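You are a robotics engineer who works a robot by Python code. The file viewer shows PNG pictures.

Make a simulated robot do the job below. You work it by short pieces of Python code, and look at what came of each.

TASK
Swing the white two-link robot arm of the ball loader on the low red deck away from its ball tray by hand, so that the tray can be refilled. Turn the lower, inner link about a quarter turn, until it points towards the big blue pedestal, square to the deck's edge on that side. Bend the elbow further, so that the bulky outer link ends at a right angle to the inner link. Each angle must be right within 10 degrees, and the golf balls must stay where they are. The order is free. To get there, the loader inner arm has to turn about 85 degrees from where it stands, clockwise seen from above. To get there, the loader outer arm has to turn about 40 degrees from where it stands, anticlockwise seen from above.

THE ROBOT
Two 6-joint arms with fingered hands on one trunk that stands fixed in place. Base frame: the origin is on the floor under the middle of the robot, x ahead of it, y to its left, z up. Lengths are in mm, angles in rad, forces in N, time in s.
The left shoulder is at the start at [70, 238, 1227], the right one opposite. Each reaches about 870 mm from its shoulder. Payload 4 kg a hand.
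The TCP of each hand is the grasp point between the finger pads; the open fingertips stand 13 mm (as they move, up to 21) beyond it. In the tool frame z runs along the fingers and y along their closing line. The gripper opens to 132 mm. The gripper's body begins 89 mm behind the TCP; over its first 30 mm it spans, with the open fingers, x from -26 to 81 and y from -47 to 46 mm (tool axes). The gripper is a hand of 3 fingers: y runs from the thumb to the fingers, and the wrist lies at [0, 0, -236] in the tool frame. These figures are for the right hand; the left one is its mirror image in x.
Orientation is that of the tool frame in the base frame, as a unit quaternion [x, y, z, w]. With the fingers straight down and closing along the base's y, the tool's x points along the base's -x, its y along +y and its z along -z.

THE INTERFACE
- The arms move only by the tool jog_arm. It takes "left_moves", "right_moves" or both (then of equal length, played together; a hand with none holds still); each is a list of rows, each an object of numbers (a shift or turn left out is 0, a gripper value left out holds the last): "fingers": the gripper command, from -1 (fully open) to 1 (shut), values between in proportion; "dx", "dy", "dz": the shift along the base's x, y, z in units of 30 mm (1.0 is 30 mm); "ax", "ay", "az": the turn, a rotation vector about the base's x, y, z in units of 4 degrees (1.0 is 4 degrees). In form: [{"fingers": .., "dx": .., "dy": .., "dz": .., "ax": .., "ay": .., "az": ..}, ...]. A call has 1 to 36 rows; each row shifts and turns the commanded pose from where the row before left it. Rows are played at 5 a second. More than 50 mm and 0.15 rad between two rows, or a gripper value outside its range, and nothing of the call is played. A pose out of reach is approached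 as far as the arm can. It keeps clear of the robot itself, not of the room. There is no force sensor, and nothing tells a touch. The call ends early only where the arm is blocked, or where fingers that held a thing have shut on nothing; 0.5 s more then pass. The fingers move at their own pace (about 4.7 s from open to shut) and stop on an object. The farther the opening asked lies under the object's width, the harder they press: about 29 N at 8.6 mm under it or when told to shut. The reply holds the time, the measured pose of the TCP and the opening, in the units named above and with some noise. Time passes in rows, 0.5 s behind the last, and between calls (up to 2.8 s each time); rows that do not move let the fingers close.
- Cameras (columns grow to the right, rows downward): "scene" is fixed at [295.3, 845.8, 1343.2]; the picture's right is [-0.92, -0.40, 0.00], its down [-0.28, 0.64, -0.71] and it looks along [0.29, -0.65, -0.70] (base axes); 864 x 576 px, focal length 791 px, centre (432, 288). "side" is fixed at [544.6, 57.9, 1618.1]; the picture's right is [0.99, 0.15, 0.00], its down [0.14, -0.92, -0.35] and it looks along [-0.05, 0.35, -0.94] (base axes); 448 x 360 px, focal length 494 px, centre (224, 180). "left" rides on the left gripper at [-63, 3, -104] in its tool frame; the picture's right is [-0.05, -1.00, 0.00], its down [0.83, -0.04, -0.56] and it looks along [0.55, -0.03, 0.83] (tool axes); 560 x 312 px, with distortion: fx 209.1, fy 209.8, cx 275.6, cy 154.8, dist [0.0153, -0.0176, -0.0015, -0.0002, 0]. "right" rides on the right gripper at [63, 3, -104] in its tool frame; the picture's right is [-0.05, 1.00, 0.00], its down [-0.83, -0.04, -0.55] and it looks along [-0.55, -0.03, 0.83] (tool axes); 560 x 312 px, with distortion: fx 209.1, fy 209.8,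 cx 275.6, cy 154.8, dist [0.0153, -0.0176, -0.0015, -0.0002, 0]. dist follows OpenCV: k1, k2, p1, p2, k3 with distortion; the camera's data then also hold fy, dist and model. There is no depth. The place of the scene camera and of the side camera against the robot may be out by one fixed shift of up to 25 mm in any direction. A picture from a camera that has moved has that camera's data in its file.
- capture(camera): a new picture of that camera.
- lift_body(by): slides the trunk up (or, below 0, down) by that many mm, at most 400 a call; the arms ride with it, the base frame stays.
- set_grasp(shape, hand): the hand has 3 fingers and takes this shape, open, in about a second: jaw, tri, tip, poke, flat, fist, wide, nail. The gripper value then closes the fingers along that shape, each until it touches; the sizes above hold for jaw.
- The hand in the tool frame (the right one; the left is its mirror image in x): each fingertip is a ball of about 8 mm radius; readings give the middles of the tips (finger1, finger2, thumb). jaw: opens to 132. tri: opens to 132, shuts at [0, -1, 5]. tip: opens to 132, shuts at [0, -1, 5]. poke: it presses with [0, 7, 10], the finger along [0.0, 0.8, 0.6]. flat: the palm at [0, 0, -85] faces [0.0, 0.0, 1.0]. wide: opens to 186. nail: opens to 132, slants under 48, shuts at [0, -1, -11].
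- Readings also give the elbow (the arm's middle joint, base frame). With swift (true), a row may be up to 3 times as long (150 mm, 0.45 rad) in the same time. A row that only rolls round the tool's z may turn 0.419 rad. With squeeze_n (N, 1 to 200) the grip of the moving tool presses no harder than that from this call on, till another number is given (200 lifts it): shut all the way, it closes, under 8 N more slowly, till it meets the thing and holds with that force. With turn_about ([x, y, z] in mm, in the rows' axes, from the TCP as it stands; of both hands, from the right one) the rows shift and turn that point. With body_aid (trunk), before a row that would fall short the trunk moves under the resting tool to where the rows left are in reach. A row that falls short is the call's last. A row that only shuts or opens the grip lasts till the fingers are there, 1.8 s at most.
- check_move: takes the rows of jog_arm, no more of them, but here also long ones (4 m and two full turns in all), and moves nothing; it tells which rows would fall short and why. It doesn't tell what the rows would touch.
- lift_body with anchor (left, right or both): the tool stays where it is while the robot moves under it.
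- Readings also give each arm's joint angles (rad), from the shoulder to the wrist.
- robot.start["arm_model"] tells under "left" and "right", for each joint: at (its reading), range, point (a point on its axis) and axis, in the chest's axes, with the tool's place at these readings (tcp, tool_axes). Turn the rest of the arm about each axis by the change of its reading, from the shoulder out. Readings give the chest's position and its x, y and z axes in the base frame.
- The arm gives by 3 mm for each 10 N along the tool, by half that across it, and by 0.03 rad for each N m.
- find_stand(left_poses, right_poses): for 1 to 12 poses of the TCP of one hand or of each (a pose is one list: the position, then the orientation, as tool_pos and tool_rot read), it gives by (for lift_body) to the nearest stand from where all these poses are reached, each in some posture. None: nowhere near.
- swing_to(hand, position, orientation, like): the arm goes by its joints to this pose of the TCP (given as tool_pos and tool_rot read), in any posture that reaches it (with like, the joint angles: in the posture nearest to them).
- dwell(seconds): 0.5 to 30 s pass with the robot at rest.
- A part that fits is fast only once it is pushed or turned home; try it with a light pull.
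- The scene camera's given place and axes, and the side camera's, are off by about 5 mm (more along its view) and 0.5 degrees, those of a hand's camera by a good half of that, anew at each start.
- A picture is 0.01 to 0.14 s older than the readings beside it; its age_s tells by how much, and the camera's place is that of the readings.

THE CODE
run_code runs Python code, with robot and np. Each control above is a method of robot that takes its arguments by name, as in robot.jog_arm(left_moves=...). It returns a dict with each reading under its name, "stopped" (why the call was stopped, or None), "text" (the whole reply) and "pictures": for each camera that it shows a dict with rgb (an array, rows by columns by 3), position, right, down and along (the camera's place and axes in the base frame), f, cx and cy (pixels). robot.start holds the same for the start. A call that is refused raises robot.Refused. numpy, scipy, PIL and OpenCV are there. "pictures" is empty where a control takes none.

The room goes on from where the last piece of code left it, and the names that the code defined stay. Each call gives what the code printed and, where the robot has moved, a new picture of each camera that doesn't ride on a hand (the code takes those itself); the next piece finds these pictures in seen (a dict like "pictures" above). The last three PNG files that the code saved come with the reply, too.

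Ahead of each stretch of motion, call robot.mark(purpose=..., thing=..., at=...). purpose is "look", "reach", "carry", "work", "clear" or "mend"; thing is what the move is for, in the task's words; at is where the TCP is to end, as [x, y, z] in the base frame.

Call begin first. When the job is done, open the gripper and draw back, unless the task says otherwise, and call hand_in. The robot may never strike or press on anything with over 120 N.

Request:
begin()

```text
The code runs in /workdir/runs/start0.
clock: 0.0
left_tool_pos: [214.8, 312.1, 755.0]
left_tool_rot: [0.0, 1.0, 0.0, -0.001]
left_grip_width: 131.8
left_shape: jaw
left_fingertips: [[-12.6, 73.9, 4.7], [11.5, 73.8, 5.0], [-0.2, -75.0, 4.2]]
left_joint angles: [-0.73, 0.757, 0.0, 2.4, 0.538, -1.52, 2.103]
left_elbow: [-64.6, 457.2, 1033.0]
right_tool_pos: [328.1, -237.8, 772.8]
right_tool_rot: [0.0, 1.0, 0.0, 0.0]
right_grip_width: 132.0
right_shape: jaw
right_fingertips: [[11.8, 74.3, 5.2], [-11.9, 73.9, 5.1], [-0.5, -74.8, 4.2]]
right_joint angles: [-0.223, 0.0, 0.0, 2.217, 0.0, -1.993, -1.571]
right_elbow: [26.3, -239.6, 910.2]
trunk travel left (down, up): [-673.0, 267.0]
chest position: [0.6, -0.3, 1226.4]
chest axes: [[1.0, 0.0, -0.0007], [0.0, 1.0, -0.0006], [0.0007, 0.0006, 1.0]]
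at 0 s; pictures: scene, side
```

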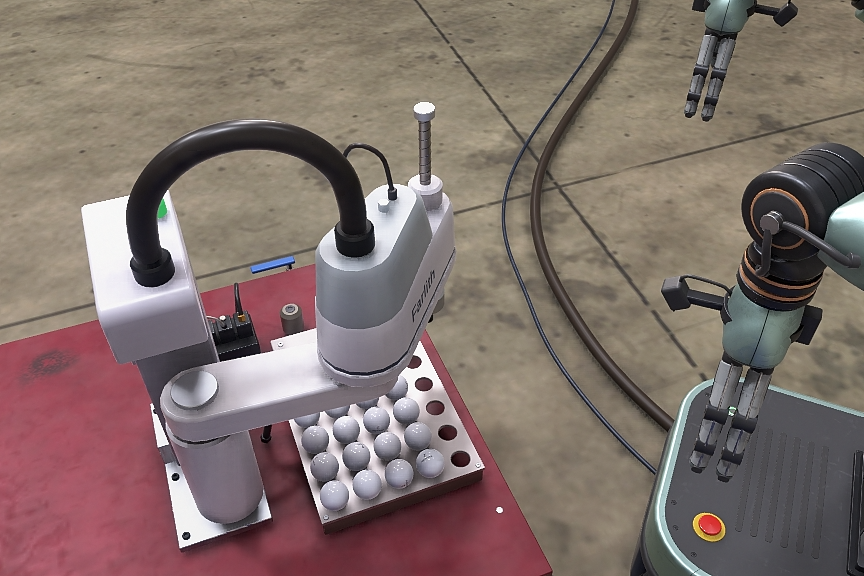

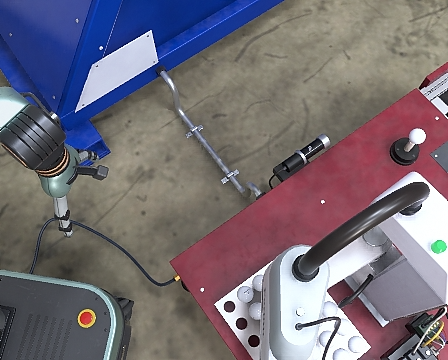

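```python
from PIL import Image
import json
print(robot.start.keys())
for k,v in robot.start.items():
    if k not in('pictures','text'): print(k,v)
P={}
for c in ['scene','side','left','right']:
    r=robot.capture(camera=c)
    p=r['pictures'][c]; P[c]=p
    print(c,{k:v for k,v in p.items() if k!='rgb'})
    Image.fromarray(p['rgb']).save(f'{c}0.png')
Image.fromarray(P['scene']['rgb']).resize((1728,1152),Image.LANCZOS).save('a.png')
Image.fromarray(P['side']['rgb']).resize((1344,1080),Image.LANCZOS).save('b.png')
Image.fromarray(np.vstack([P['left']['rgb'],P['right']['rgb']])).resize((1120,1248),Image.LANCZOS).save('c.png')
```

```text
dict_keys(['stopped', 'text', 'clock', 'left_tool_pos', 'left_tool_rot', 'left_grip_width', 'left_shape', 'left_fingertips', 'left_joint angles', 'left_elbow', 'right_tool_pos', 'right_tool_rot', 'right_grip_width', 'right_shape', 'right_fingertips', 'right_joint angles', 'right_elbow', 'trunk travel left (down, up)', 'chest position', 'chest axes', 'pictures', 'arm_model'])
stopped None
clock 0.0
left_tool_pos [214.8, 312.1, 755.0]
left_tool_rot [0.0, 1.0, 0.0, -0.001]
left_grip_width 131.8
left_shape jaw
left_fingertips [[-12.6, 73.9, 4.7], [11.5, 73.8, 5.0], [-0.2, -75.0, 4.2]]
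left_joint angles [-0.73, 0.757, 0.0, 2.4, 0.538, -1.52, 2.103]
left_elbow [-64.6, 457.2, 1033.0]
right_tool_pos [328.1, -237.8, 772.8]
right_tool_rot [0.0, 1.0, 0.0, 0.0]
right_grip_width 132.0
right_shape jaw
right_fingertips [[11.8, 74.3, 5.2], [-11.9, 73.9, 5.1], [-0.5, -74.8, 4.2]]
right_joint angles [-0.223, 0.0, 0.0, 2.217, 0.0, -1.993, -1.571]
right_elbow [26.3, -239.6, 910.2]
trunk travel left (down, up) [-673.0, 267.0]
chest position [0.6, -0.3, 1226.4]
chest axes [[1.0, 0.0, -0.0007], [0.0, 1.0, -0.0006], [0.0007, 0.0006, 1.0]]
arm_model {'left': {'at': [-0.72955, 0.7566, 0.0, 2.40053, 0.53791, -1.52071, 2.1026], 'range': [[-1.15192, 2.96706], [-0.40143, 2.56563], [0.0, 0.0], [0.03491, 2.51327], [-2.86234, 2.86234], [-2.00713, 2.00713], [-3.00197, 3.00197]], 'point': [[69.2, 167.1, 0.6], [69.2, 236.9, 0.6], [22.6, 302.9, -51.5], [-63.7, 457.1, -193.0], [29.9, 419.8, -223.7], [214.5, 311.2, -234.4], [214.6, 311.2, -289.4]], 'axis': [[0.0, -1.0, -0.0006], [0.7459, 0.0004, -0.666], [0.0, 0.0, 0.0], [-0.4572, -0.7268, -0.5125], [-0.8608, 0.5065, 0.0498], [-0.5071, -0.8619, -0.001], [-0.0007, -0.0007, 1.0]], 'slides': [False, False, False, False, False, False, False], 'tcp': [214.7, 311.4, -470.7], 'tool_axes': [[-1.0, 0.0001, -0.0007], [0.0001, 1.0, 0.0007], [0.0007, 0.0007, -1.0]]}, 'right': {'at': [-0.2241, 0.00017, 0.0, 2.21727, 0.0, -1.99317, -1.5708], 'range': [[-1.15192, 2.96706], [-0.40143, 2.56563], [0.0, 0.0], [0.03491, 2.51327], [-2.86234, 2.86234], [-2.00713, 2.00713], [-3.00197, 3.00197]], 'point': [[69.2, -168.6, 0.4], [69.2, -238.4, 0.3], [47.9, -238.4, -93.4], [27.4, -238.3, -318.9], [131.7, -238.3, -304.7], [327.3, -238.3, -216.7], [327.3, -238.3, -271.7]], 'axis': [[0.0, -1.0, -0.0006], [-0.9751, -0.0001, 0.2216], [0.0, 0.0, 0.0], [0.0, -1.0, -0.0005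], [0.9119, -0.0002, 0.4105], [0.0, -1.0, -0.0005], [0.0007, 0.0005, -1.0]], 'slides': [False, False, False, False, False, False, False], 'tcp': [327.5, -238.2, -453.0], 'tool_axes': [[-1.0, 0.0, -0.0007], [0.0, 1.0, 0.0005], [0.0007, 0.0005, -1.0]]}}
scene {'position': array([ 295.3,  845.8, 1343.2]), 'right': array([-0.9161, -0.401 ,  0.    ]), 'down': array([-0.281 ,  0.642 , -0.7134]), 'along': array([ 0.286 , -0.6535, -0.7008]), 'f': 791.3, 'cx': 432.0, 'cy': 288.0, 'age_s': 0.132}
side {'position': array([ 544.6,   57.9, 1618.1]), 'right': array([0.988 , 0.1544, 0.    ]), 'down': array([ 0.1445, -0.9243, -0.3533]), 'along': array([-0.0546,  0.3491, -0.9355]), 'f': 494.5, 'cx': 224.0, 'cy': 180.0, 'age_s': 0.125}
left {'position': array([278.9, 314.7, 858.1]), 'right': array([ 5.190e-02, -9.987e-01,  7.000e-04]), 'down': array([-0.8313, -0.0427,  0.5542]), 'along': array([-0.5534, -0.0293, -0.8324]), 'f': 209.1, 'cx': 275.6, 'cy': 154.8, 'fy': 209.8, 'dist': array([ 0.0153, -0.0176, -0.0015, -0.0002,  0.    ]), 'model': 'radial', 'age_s': 0.105}
right {'position': array([ 265.1, -232.9,  876.7]), 'right': array([ 0.0518,  0.9986, -0.0016]), 'down': array([ 0.8303, -0.0422,  0.5556]), 'along': array([ 0.5548, -0.0301, -0.8315]), 'f': 209.1, 'cx': 275.6, 'cy': 154.8, 'fy': 209.8, 'dist': array([ 0.0153, -0.0176, -0.0015, -0.0002,  0.    ]), 'model': 'radial', 'age_s': 0.109}
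at 0 s; pictures: a.png, b.png, c.png
```

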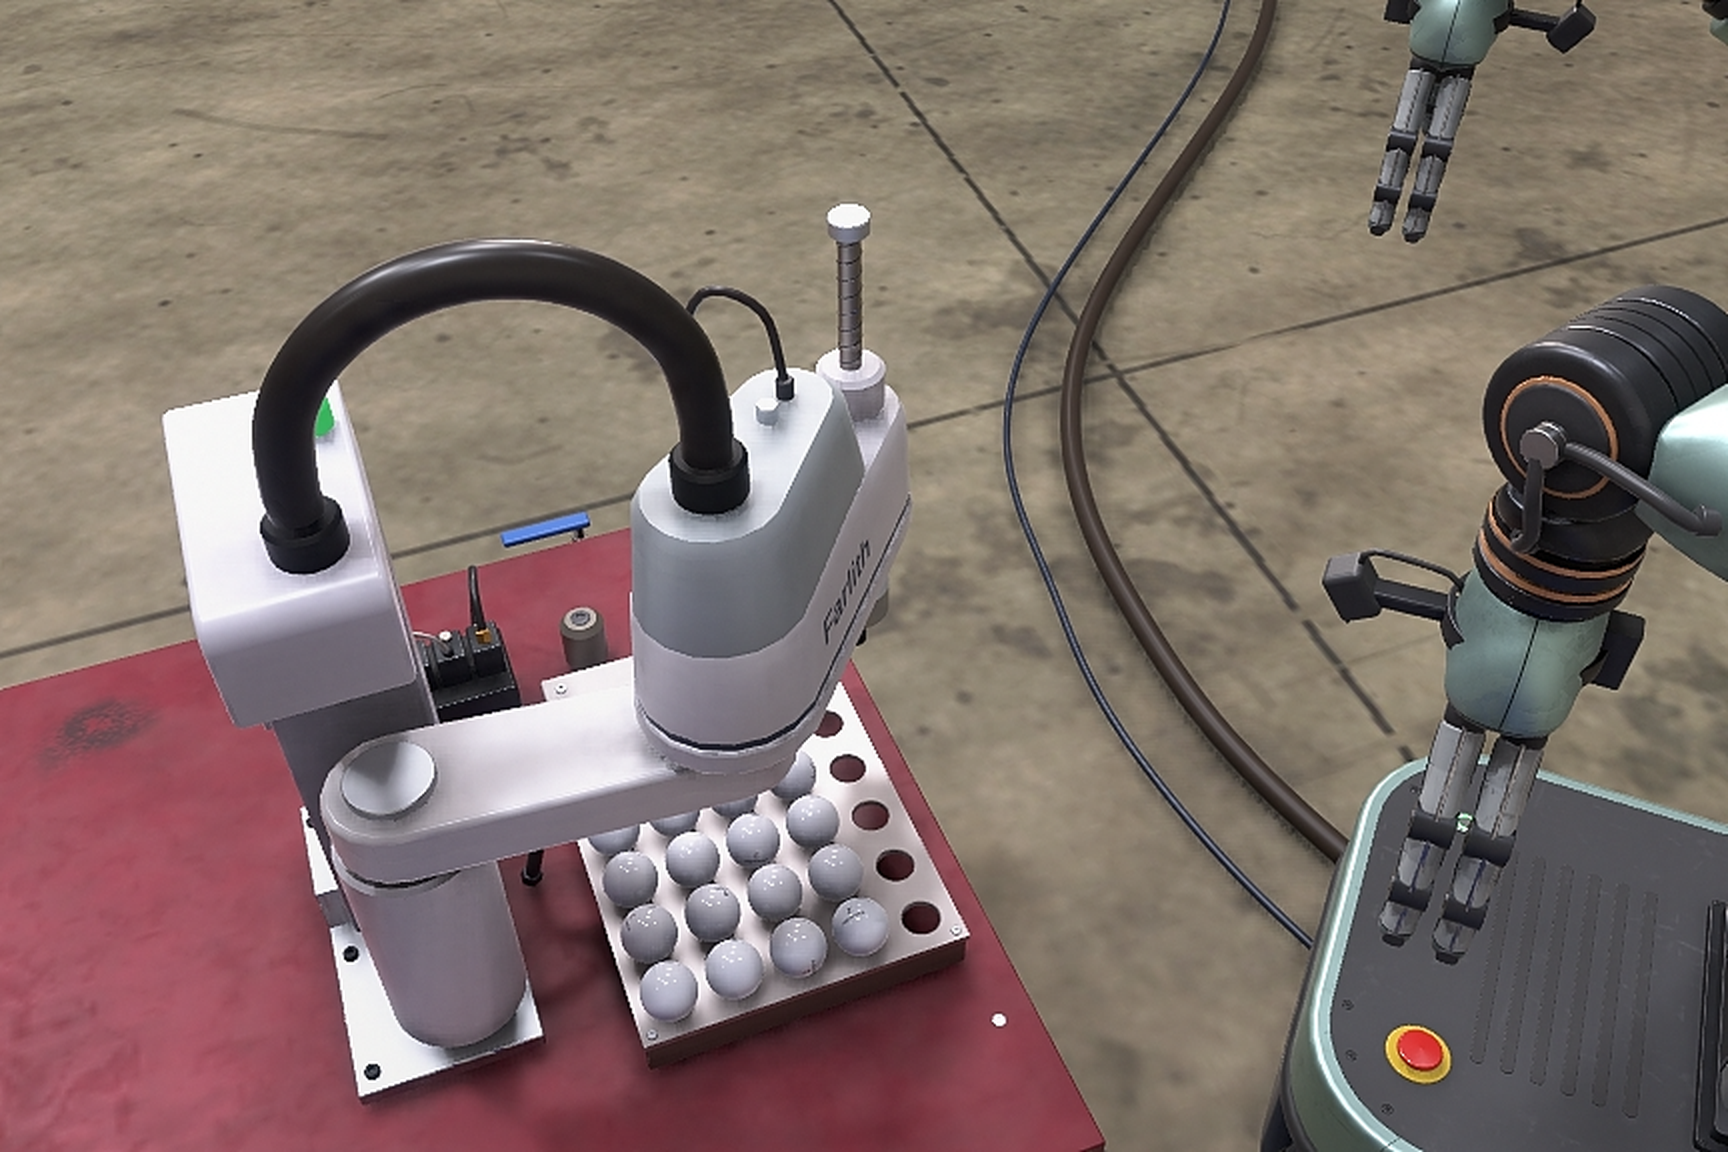

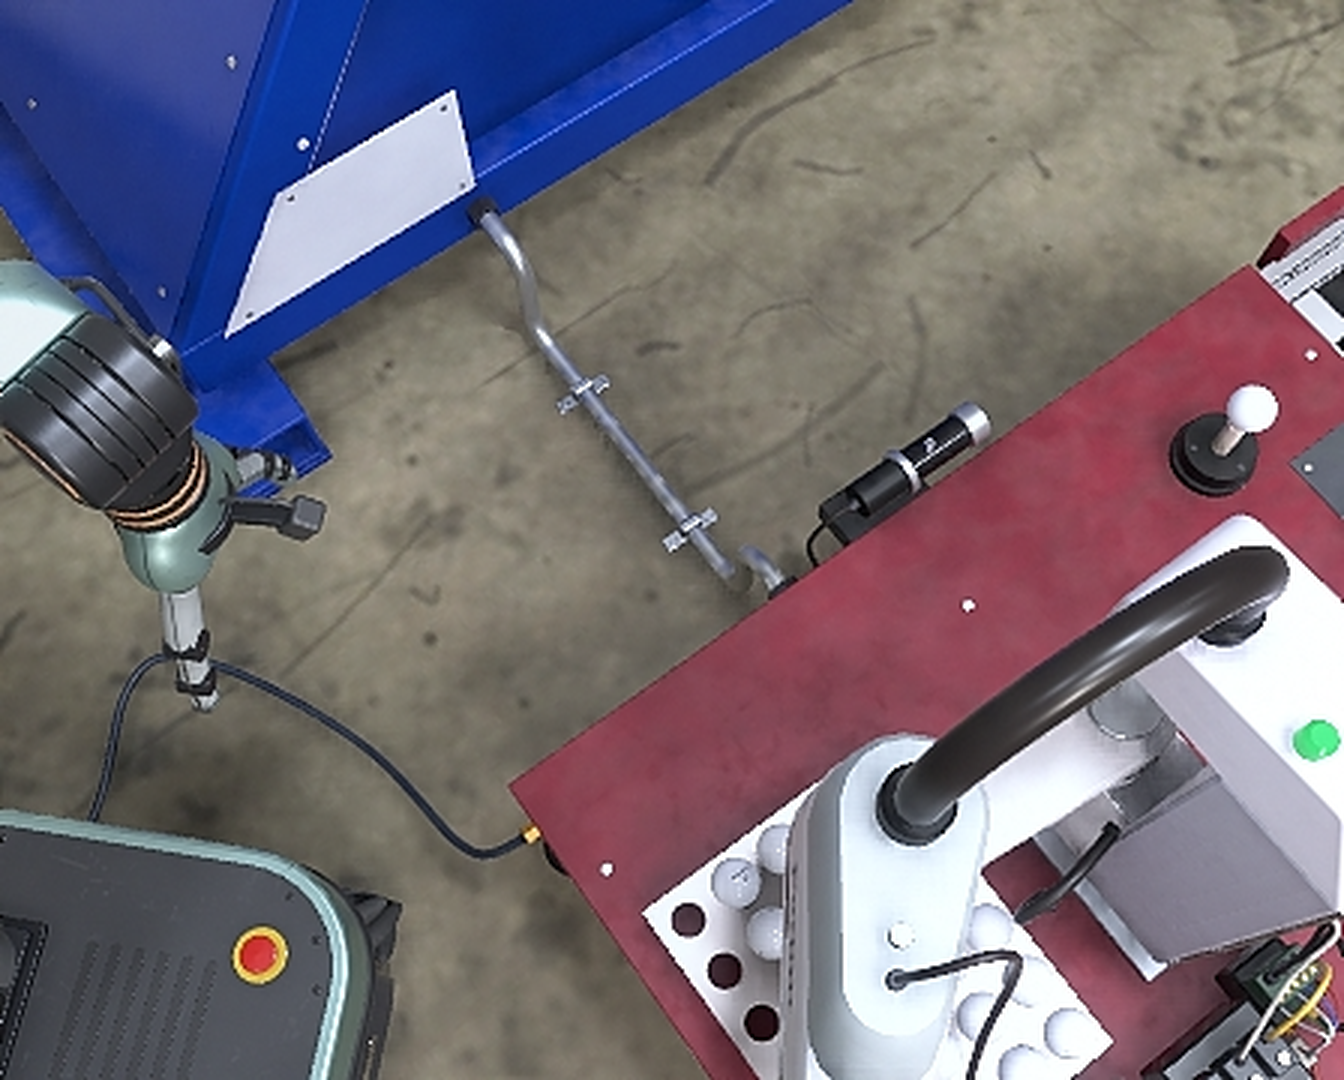

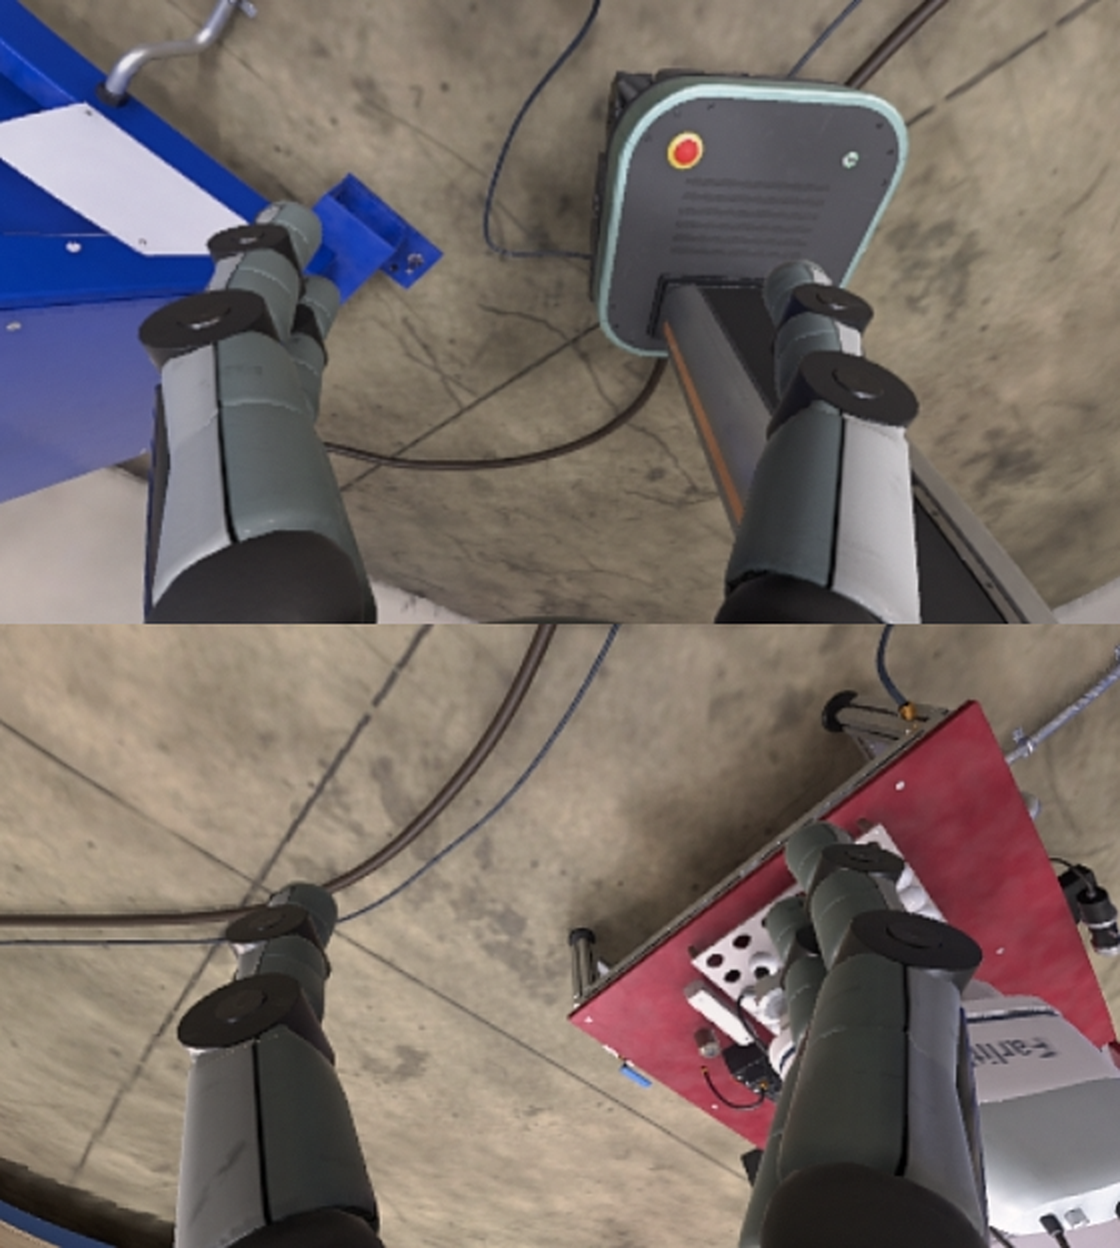

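```python
import cv2
def ray(p,u,v):
    if 'dist' in p and p.get('dist') is not None:
        K=np.array([[p['f'],0,p['cx']],[0,p['fy'],p['cy']],[0,0,1]])
        x,y=cv2.undistortPoints(np.array([[[u,v]]],float),K,np.array(p['dist']))[0,0]
    else:
        x=(u-p['cx'])/p['f']; y=(v-p['cy'])/p['f']
    d=np.array(p['along'])+x*np.array(p['right'])+y*np.array(p['down'])
    return np.array(p['position'],float),d/np.linalg.norm(d)
def proj(p,X):
    X=np.atleast_2d(X)-p['position']
    x=X@p['right'];y=X@p['down'];z=X@p['along']
    if 'dist' in p and p.get('dist') is not None:
        K=np.array([[p['f'],0,p['cx']],[0,p['fy'],p['cy']],[0,0,1]])
        return cv2.projectPoints(np.c_[x,y,z],np.zeros(3),np.zeros(3),K,np.array(p['dist']))[0][:,0]
    return np.c_[p['cx']+p['f']*x/z,p['cy']+p['f']*y/z]
def tri(*obs):
    A=np.zeros((3,3));b=np.zeros(3);R=[]
    for p,u,v in obs:
        o,d=ray(p,u,v);M=np.eye(3)-np.outer(d,d);A+=M;b+=M@o;R.append((o,M))
    X=np.linalg.solve(A,b)
    return X,[np.round(M@(X-o),1) for o,M in R]
def onz(p,u,v,z):
    o,d=ray(p,u,v);return o+d*(z-o[2])/d[2]
def crop(p,x0,y0,x1,y1,s,name,step=10):
    from PIL import ImageDraw
    im=Image.fromarray(p['rgb'] if isinstance(p,dict) else p).crop((x0,y0,x1,y1)).resize(((x1-x0)*s,(y1-y0)*s),Image.BICUBIC)
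    d=ImageDraw.Draw(im)
    for x in range((x0//step+1)*step,x1,step):
        d.line([((x-x0+.5)*s,0),((x-x0+.5)*s,8)],fill='yellow');d.text(((x-x0+.5)*s-8,9),str(x),fill='yellow')
    for y in range((y0//step+1)*step,y1,step):
        d.line([(0,(y-y0+.5)*s),(8,(y-y0+.5)*s)],fill='yellow');d.text((10,(y-y0+.5)*s-5),str(y),fill='yellow')
    im.save(name);return im
np.set_printoptions(precision=1,suppress=True)
pts={'screw':((999,1020),(606,869)),'corner':((1104,1143),(510,787)),'estop':((1419,1049),(259,953)),'green':((318,400),(1318,738)),'hex':((767,406),(901,935)),'conn':((785,380),(893,979)),'cap':((389,775),(1122,708)),'hole':((920,917),(688,919)),'hole2':((894,864),(724,971)),'traycorner':((968,936),(642,912)),'ball':((860,926),(737,882)),'elbowcollar':((709,475),(915,805)),'basecollar':((305,535),(1230,615))}
for k,(a,b) in pts.items():
    print(k,*tri((P['scene'],a[0]/2-.5,a[1]/2-.5),(P['side'],b[0]/3-.5,b[1]/3-.5)))
crop(P['scene'],290,80,490,410,4,'a.png',20)
crop(P['side'],240,160,448,360,6,'b.png')
crop(P['right'],270,20,560,312,4,'c.png',20)
```

```text
screw [452.3 240.9 269.2] [array([ 2.2,  0.7, -0.1]), array([-2.2, -0.7,  0.1])]
corner [351.5 300.8 265.8] [array([ 3.1,  0.9, -0.3]), array([-3.1, -0.9,  0.3])]
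estop [155.8 123.2 245.7] [array([ 2.7,  0.6, -0.7]), array([-2.7, -0.6,  0.7])]
green [879.7 308.5 774.6] [array([2.5, 1.2, 1.4]), array([-2.5, -1.2, -1.4])]
hex [659.4 166.8 736.3] [array([1. , 0.4, 0.2]), array([-1. , -0.4, -0.2])]
conn [658.  141.9 739.1] [array([0.1, 0. , 0. ]), array([-0.1, -0. , -0. ])]
cap [834.  382.5 534.5] [array([-0.1, -0. , -0. ]), array([0.1, 0. , 0. ])]
hole [532.2 204.7 308.2] [array([2. , 0.6, 0.1]), array([-2. , -0.6, -0.1])]
hole2 [569.3 166.9 307.3] [array([1.6, 0.5, 0.1]), array([-1.6, -0.5, -0.1])]
traycorner [492.4 204.7 306.6] [array([ 1.6,  0.5, -0. ]), array([-1.6, -0.5,  0. ])]
ball [568.1 239.7 323.2] [array([3. , 1. , 0.2]), array([-3. , -1. , -0.2])]
elbowcollar [659.7 242.3 740. ] [array([0.9, 0.4, 0.2]), array([-0.9, -0.4, -0.2])]
basecollar [836.5 385.6 749.4] [array([2.3, 1.1, 1.2]), array([-2.3, -1.1, -1.2])]
at 0 s; pictures: a.png, b.png, c.png
```

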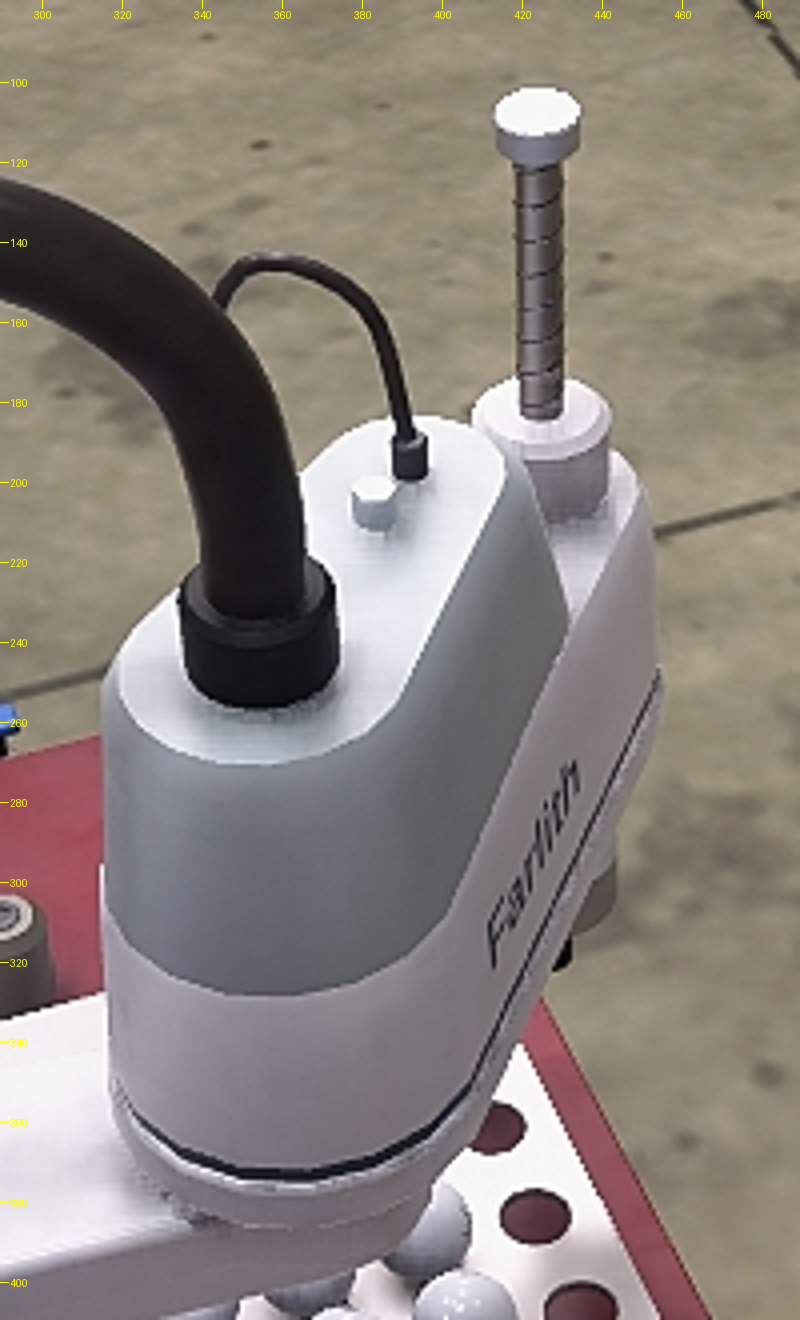

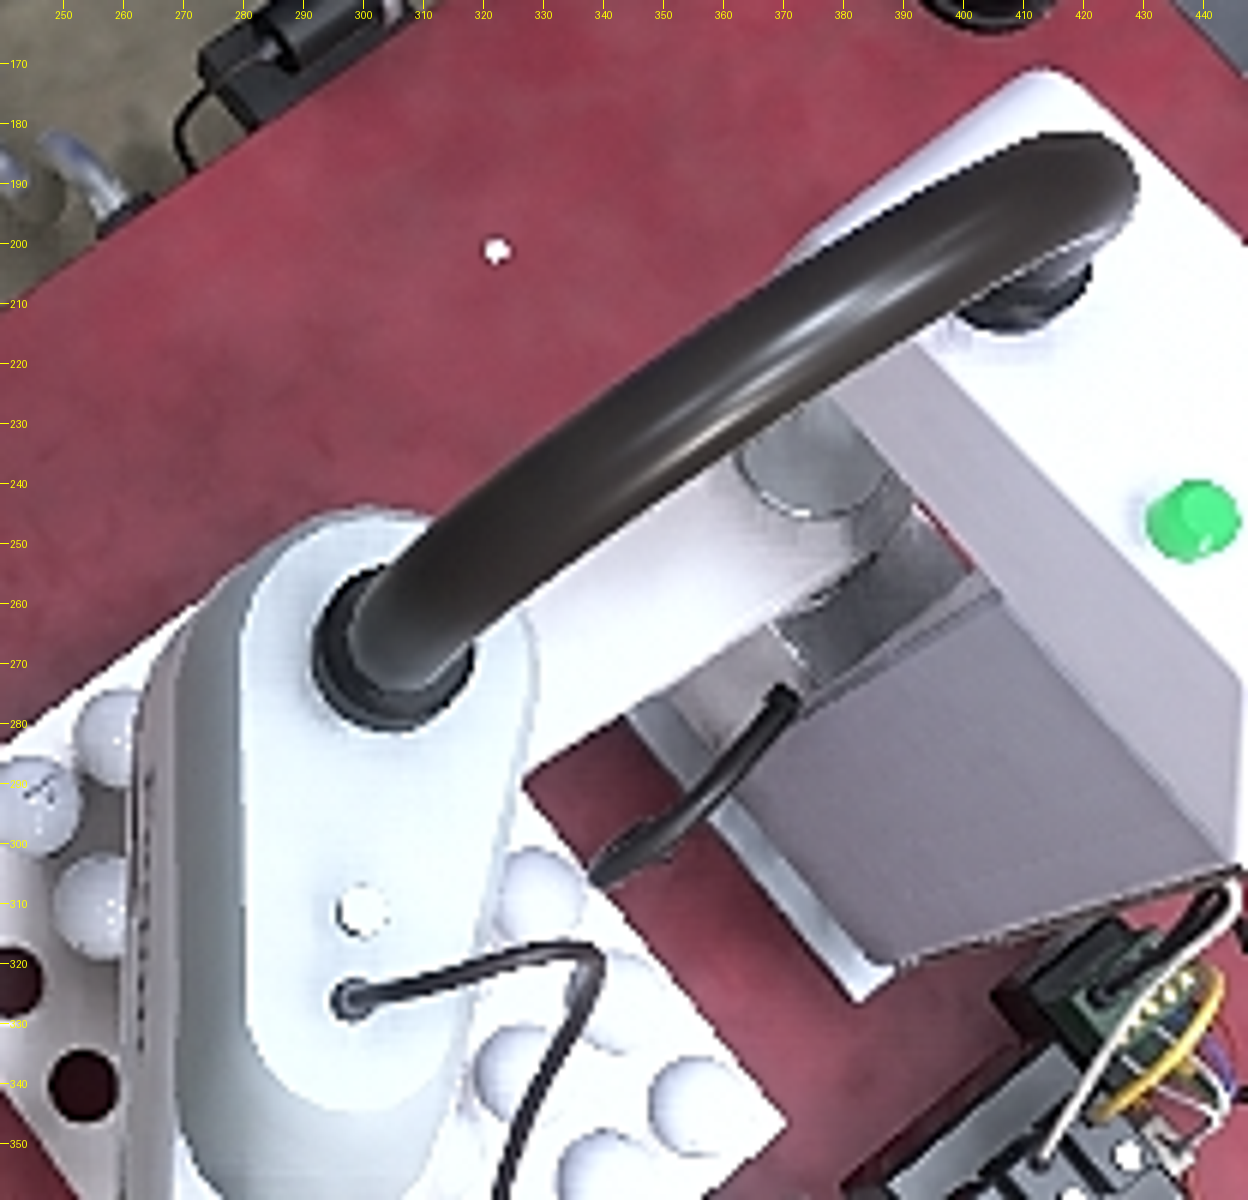

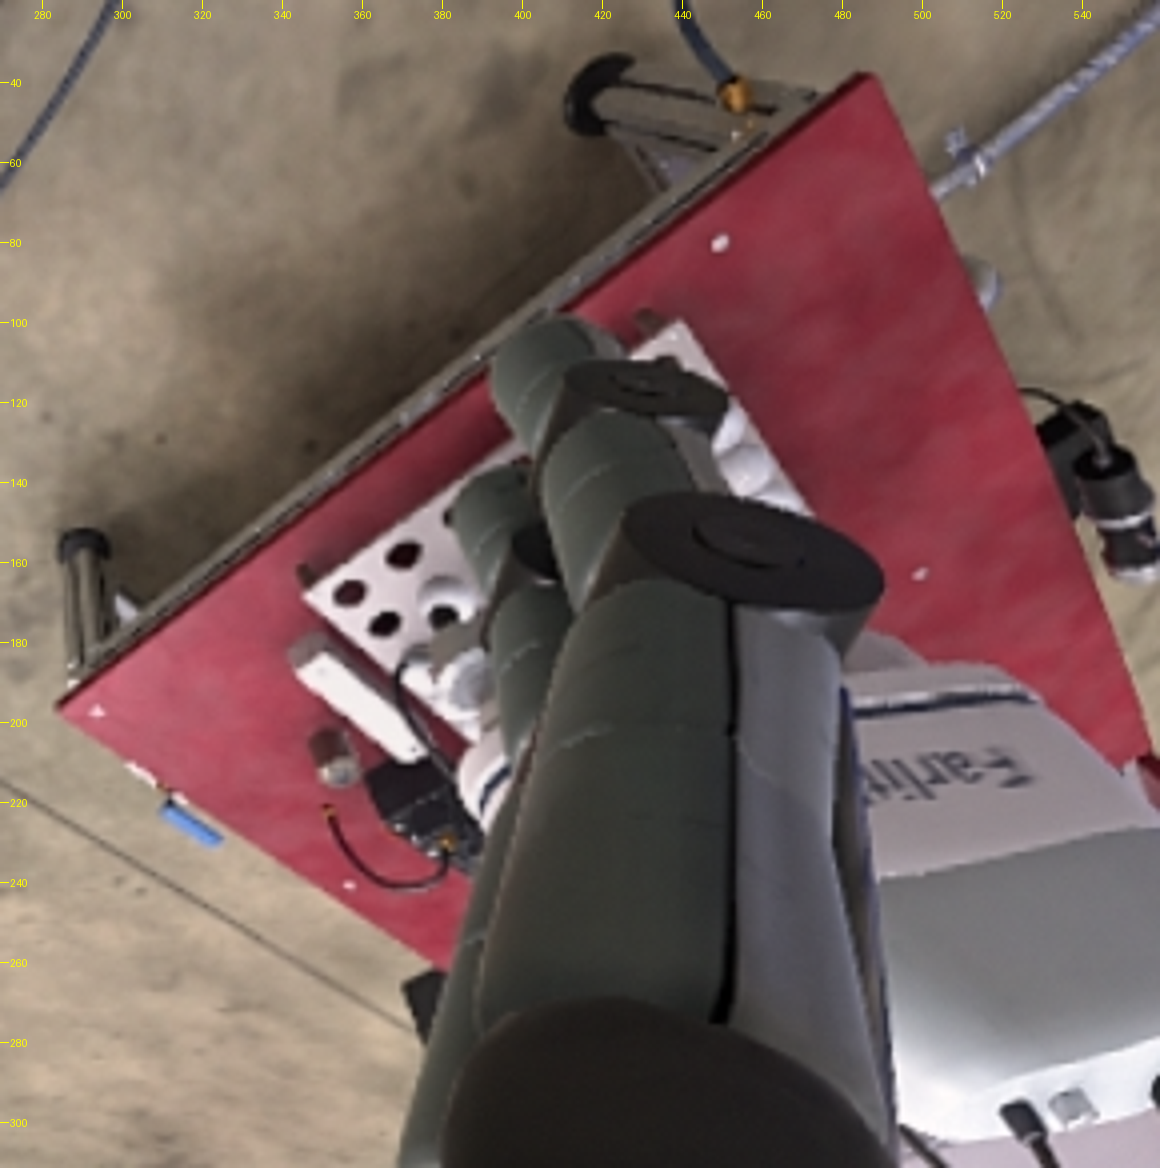

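```python
from scipy.spatial.transform import Rotation as Rot
def tips(r,h):
    return np.array(r[h+'_tool_pos'])+Rot.from_quat(r[h+'_tool_rot']).apply(np.array(r[h+'_fingertips']))
for h in('left','right'):
    T=tips(robot.start,h);print(h,T);print(proj(P['scene'],T),proj(P['side'],T))
print(proj(P['right'],np.array([[452.3,240.9,269.2],[351.5,300.8,265.8],[659.4,166.8,736.3],[658,141.9,739.1],[492.4,204.7,306.6]])))
print(proj(P['left'],np.array([[155.8,123.2,245.7]])))
a=crop(P['scene'],670,400,760,550,7,'a.png');b=crop(P['scene'],660,40,750,140,7,'a.png')
im=Image.new('RGB',(1260,1050));im.paste(a,(0,0));im.paste(b,(630,0));im.save('a.png')
crop(P['side'],20,30,180,250,6,'b.png')
crop(P['left'],0,0,460,200,3,'c.png',20)
```

```text
left [[227.4 386.  750.3]
 [203.3 385.9 750. ]
 [215.  237.1 750.8]]
[[712.1 454.9]
 [740.2 464.4]
 [750.2 342.5]] [[ 86.3 157.7]
 [ 74.1 156. ]
 [ 58.8 231.6]]
right [[ 316.3 -163.5  767.6]
 [ 340.  -163.9  767.7]
 [ 328.6 -312.6  768.6]]
[[717.4 107.9]
 [699.7 104. ]
 [725.7  55.8]] [[ 48.2 499.5]
 [ 63.7 502.7]
 [ 26.4 626.5]]
[[446.   83.1]
 [482.4  42.5]
 [532.1 296.7]
 [521.1 300.2]
 [436.2 102.1]]
[[341.9  72.1]]
at 0 s; pictures: a.png, b.png, c.png
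```

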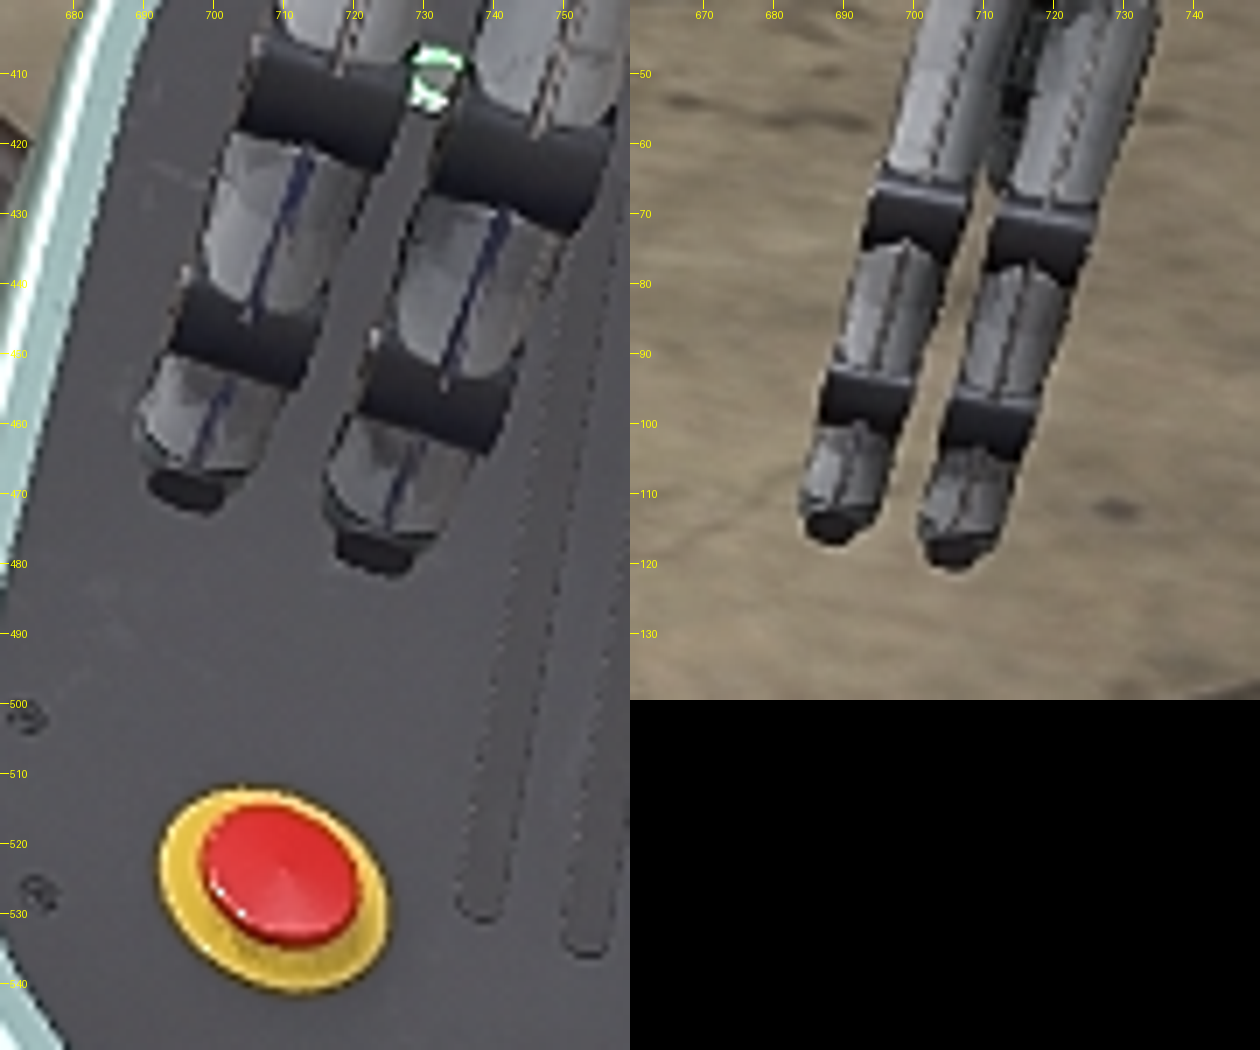

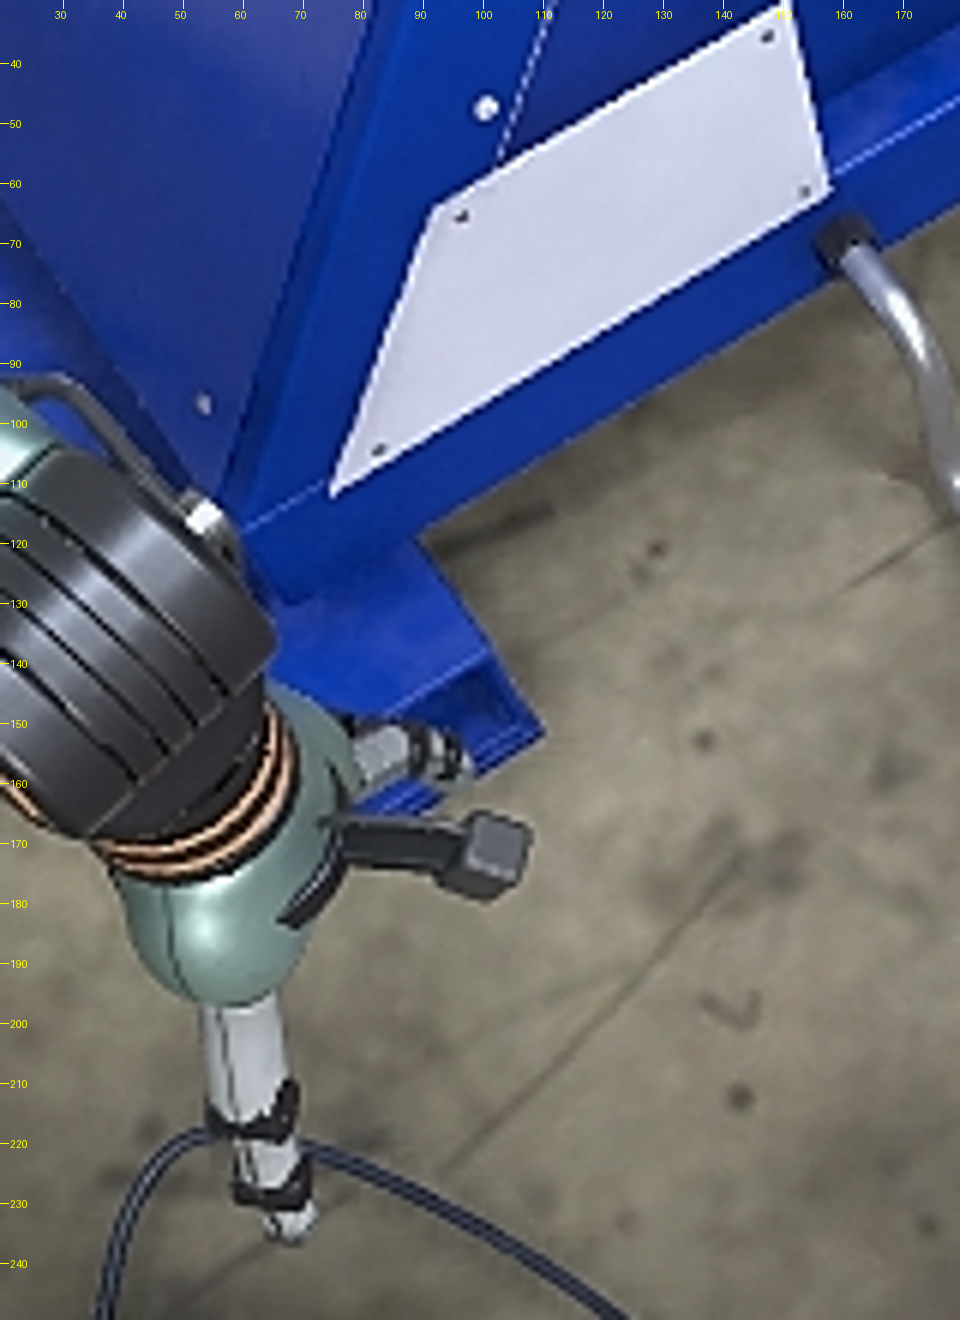

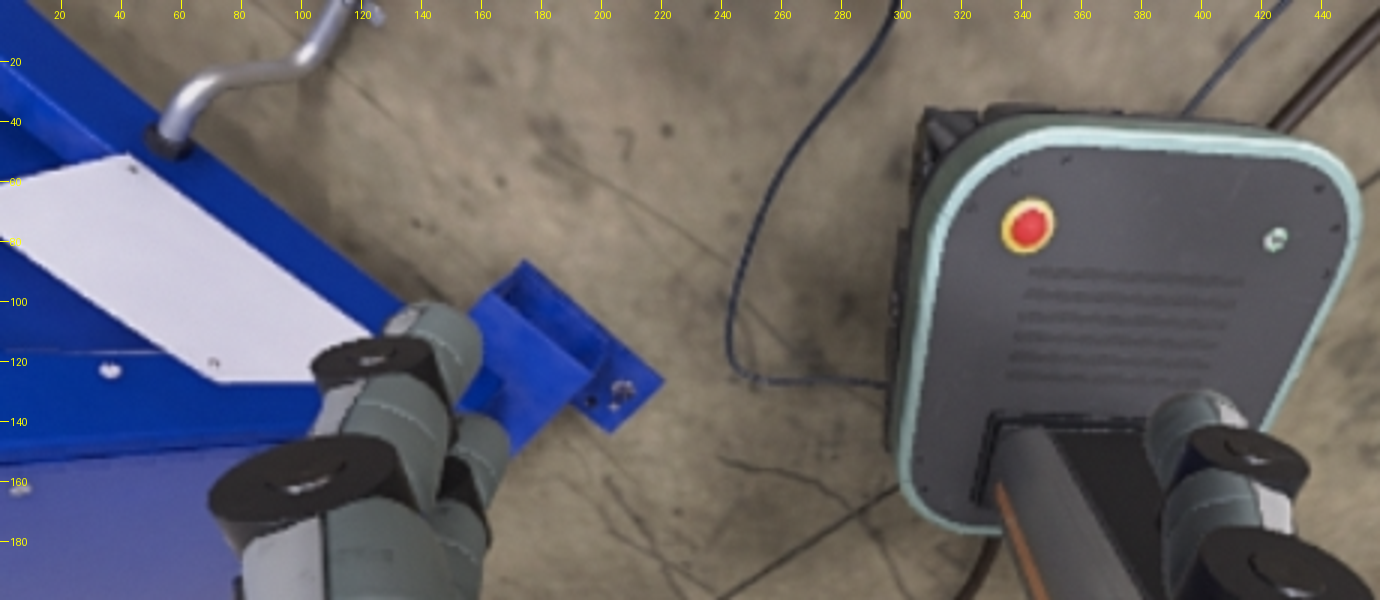

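```python
from scipy.optimize import least_squares
TL=tips(robot.start,'left');TR=tips(robot.start,'right')
known=[('scene',TL[0],(697.5,461)),('scene',TL[1],(724.5,470)),('scene',TR[0],(706.5,113.5)),('scene',TR[1],(689.3,110)),('side',TL[0],(94,157)),('side',TL[2],(67.5,232.5))]
free={k:[('scene',a[0]/2-.5,a[1]/2-.5),('side',b[0]/3-.5,b[1]/3-.5)] for k,(a,b) in pts.items() if k in('screw','corner','estop','hex','hole','hole2','traycorner','ball')}
free['screw'].append(('right',449.3,80.2));free['corner'].append(('right',488,38));free['traycorner'].append(('right',439.5,99.3));free['estop'].append(('left',342.3,75.3))
free['hex']=[('scene',382.5,202),('side',300,311.5),('right',537,298.5)]
free['screw2']=[('side',322.2,201.2),('right',499.5,163)]
free['pl1']=[('side',153.7,61.4),('left',43.8,56)]
free['pl2']=[('side',96.3,65.5),('left',70.7,120.5)]
free['pl3']=[('side',100.5,47.5),('left',36.2,123)]
free['foot']=[('side',110.5,151.7),('left',174.3,86)]
free['pwr']=[('scene',731.7,410.5),('left',424.7,79.3)]
free['spot']=[('side',142.8,212.5),('left',221.8,43)]
free['spot2']=[('side',136.8,152.8),('left',166.7,60.2)]
names=list(free)
def adj(p,dp,dr):
    q=dict(p);R=Rot.from_rotvec(dr)
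    q['position']=np.array(p['position'])+dp
    for k in('right','down','along'):q[k]=R.apply(np.array(p[k]))
    return q
def cams(x):
    return {c:adj(P[c],x[3+6*i:6+6*i]+(x[:3] if i<2 else 0),x[6+6*i:9+6*i]) for i,c in enumerate(['scene','side','left','right'])}
def res(x):
    C=cams(x);r=[x[:3]/15]
    for i in range(4):
        s=1 if i<2 else .6
        r+= [x[3+6*i:6+6*i]/(4*s),x[6+6*i:9+6*i]/(.006*s)]
    for c,X,uv in known:r.append((proj(C[c],X)[0]-uv)/1.5)
    for j,k in enumerate(names):
        X=x[27+3*j:30+3*j]
        for c,u,v in free[k]:r.append((proj(C[c],X)[0]-(u,v))/.7)
        if k.startswith('spot'):r.append([X[2]/1])
    return np.concatenate(r)
x0=np.r_[np.zeros(27),np.concatenate([tri(*[(P[c],u,v) for c,u,v in free[k]])[0] for k in names])]
s=least_squares(res,x0,x_scale='jac');C=cams(s.x)
print(s.cost,s.x[:3],[(s.x[3+6*i:6+6*i],np.degrees(s.x[6+6*i:9+6*i])) for i in range(4)])
for j,k in enumerate(names):print(k,s.x[27+3*j:30+3*j])
for k,(a,b) in pts.items():
    print(k,*tri((C['scene'],a[0]/2-.5,a[1]/2-.5),(C['side'],b[0]/3-.5,b[1]/3-.5)))
zd=s.x[27+3*names.index('corner')+2]
e0=onz(C['side'],510/3-.5,787/3-.5,zd);e1=onz(C['side'],1251/3-.5,265/3-.5,zd)
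print('edge',e0,e1,np.degrees(np.arctan2(*(e1-e0)[[1,0]])))
f0=onz(C['scene'],1104/2-.5,1143/2-.5,zd);f1=onz(C['scene'],424.5,329,zd);print(f0,f1,np.degrees(np.arctan2(*(f0-f1)[[1,0]])))
for z in range(700,900,20):print(onz(C['scene'],423.7,107,z))
for z in range(600,760,20):print(onz(C['scene'],424.7,181.5,z))
```

```text
5.062389454598331 [-11.   -6.1   5.9] [(array([-1.4, -0.1,  0.5]), array([-0. , -0.3, -0.1])), (array([ 0.6, -0.3, -0.1]), array([ 0.1,  0.2, -0.1])), (array([-1.6, -1.3,  1.1]), array([-0.1,  0.2, -0. ])), (array([ 0.1, -0.1,  1. ]), array([-0. , -0.1,  0. ]))]
screw [441.1 236.8 283.2]
corner [340.2 297.3 281.5]
estop [145.9 120.4 258.9]
hex [647.7 161.  746.4]
hole [520.3 200.7 322.2]
hole2 [557.4 163.2 321.5]
traycorner [480.9 200.8 320.5]
ball [555.6 235.3 337.2]
screw2 [739.1 533.6 283.8]
pl1 [149.3 965.9 214.5]
pl2 [ 21.1 832.8 357.2]
pl3 [ 42.4 856.8 418.3]
foot [ 16.  705.6   3. ]
pwr [ 145.8 -114.6  253.4]
spot [178.6 501.4   0. ]
spot2 [109.9 715.9  -0. ]
screw [440.9 237.  283.4] [array([-0., -0.,  0.]), array([ 0.,  0., -0.])]
corner [340.7 296.7 279.7] [array([ 0.7,  0.2, -0.1]), array([-0.7, -0.2,  0.1])]
estop [145.8 120.2 258.8] [array([ 0.2,  0. , -0. ]), array([-0.2, -0. ,  0. ])]
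green [866.2 302.6 785.4] [array([1.4, 0.7, 0.8]), array([-1.4, -0.7, -0.8])]
hex [646.8 161.9 746.8] [array([0.1, 0. , 0. ]), array([-0.1, -0. , -0. ])]
conn [645.3 137.  749.6] [array([-0.8, -0.3, -0.1]), array([0.8, 0.3, 0.1])]
cap [820.5 376.8 547.2] [array([-1.6, -0.8, -0.7]), array([1.6, 0.8, 0.7])]
hole [520.2 200.7 322.2] [array([-0.1, -0. , -0. ]), array([0.1, 0. , 0. ])]
hole2 [557.1 163.2 321.5] [array([-0.5, -0.2, -0. ]), array([0.5, 0.2, 0. ])]
traycorner [480.6 200.8 320.5] [array([-0.5, -0.2,  0. ]), array([ 0.5,  0.2, -0. ])]
ball [556.  235.5 337.2] [array([1. , 0.3, 0.1]), array([-1. , -0.3, -0.1])]
elbowcollar [647.2 237.  750.3] [array([0., 0., 0.]), array([-0., -0., -0.])]
basecollar [823.4 379.5 760.1] [array([1.2, 0.6, 0.6]), array([-1.2, -0.6, -0.6])]
edge [341.8 296.5 281.5] [999.1 951.6 281.5] 44.903363746797424
[339.9 297.4 281.5] [693.2 -56.  281.5] 134.9929904034116
[ 721.2 -127.2  700. ]
[707.8 -97.4 720. ]
[694.3 -67.7 740. ]
[680.8 -37.9 760. ]
[667.3  -8.1 780. ]
[653.8  21.6 800. ]
[640.3  51.4 820. ]
[626.8  81.2 840. ]
[613.3 110.9 860. ]
[599.8 140.7 880. ]
[698.4 -76.9 600. ]
[687.3 -52.4 620. ]
[676.2 -28.  640. ]
[665.1  -3.5 660. ]
[654.   20.9 680. ]
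[643.   45.4 700. ]
[631.9  69.8 720. ]
[620.8  94.3 740. ]
at 0 s; pictures: none, as the robot has not moved
```

```python
from PIL import ImageDraw
def u2(a):return np.array([np.cos(np.radians(a)),np.sin(np.radians(a))])
def circ(c,r,z):
    return np.array([[*(np.array(c)+r*u2(a)),z] for a in range(0,361,10)])
def stad(c0,r0,c1,r1,z):
    pts_=np.vstack([circ(c0,r0,z),circ(c1,r1,z)])
    from scipy.spatial import ConvexHull
    h=ConvexHull(pts_[:,:2]).vertices;q=pts_[np.r_[h,h[0]]]
    return np.vstack([np.linspace(q[i],q[i+1],6) for i in range(len(q)-1)])
def over(p,box,s,curves,name,step=20):
    im=crop(p,*box,s,name,step);d=ImageDraw.Draw(im)
    for cv,col in curves:
        uv=(proj(p,cv)-box[:2]+.5)*s
        d.line([tuple(a) for a in uv],fill=col,width=1)
    im.save(name);return im
S=np.array([821.5,379.]);E=np.array([647.5,236.5]);T=np.array([647,37.])
def model(S,E,T):
    return [(stad(E,56,T,36,560),'red'),(circ(T,22,690),'lime'),(circ(T,22,665),'lime'),(circ(T,33,665),'cyan'),(circ(T,14,810),'lime'),(circ(E,22,737),'lime'),(circ(E,22,760),'lime'),(circ(S,30,547),'lime'),(circ(S,22,765),'lime'),(stad(S,44,E,44,540),'orange'),(np.array([[*T,z] for z in range(380,811,10)]),'magenta')]
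M=model(S,E,T)
over(C['scene'],(120,80,490,460),4,M,'a.png');over(C['side'],(240,160,448,360),6,M,'b.png');over(C['right'],(340,140,560,312),6,M,'c.png')
def pose(Txy,a2,z,tilt,along=0):
    d=-u2(a2);t=np.radians(tilt)
    zt=np.array([d[0]*np.cos(t),d[1]*np.cos(t),-np.sin(t)]);yt=np.array([d[1],-d[0],0]);xt=np.cross(yt,zt)
    return np.array([*(Txy+along*d),z]),Rot.from_matrix(np.c_[xt,yt,zt])
for tilt in(10,20,30,40):
    L=[]
    for f in np.linspace(0,1,6):
        a1=219.3+(135-219.3)*f;a2=270+(225-270)*f
        p,R=pose(S+225*u2(a1)+200*u2(a2),a2,625,tilt,10);L.append([*p,*R.as_quat()])
    print(tilt,robot.find_stand(right_poses=L)['text'])
```

```text
10 by: None
20 by: None
30 by: None
40 by: None
at 0 s; pictures: scene, side, a.png, b.png, c.png
```

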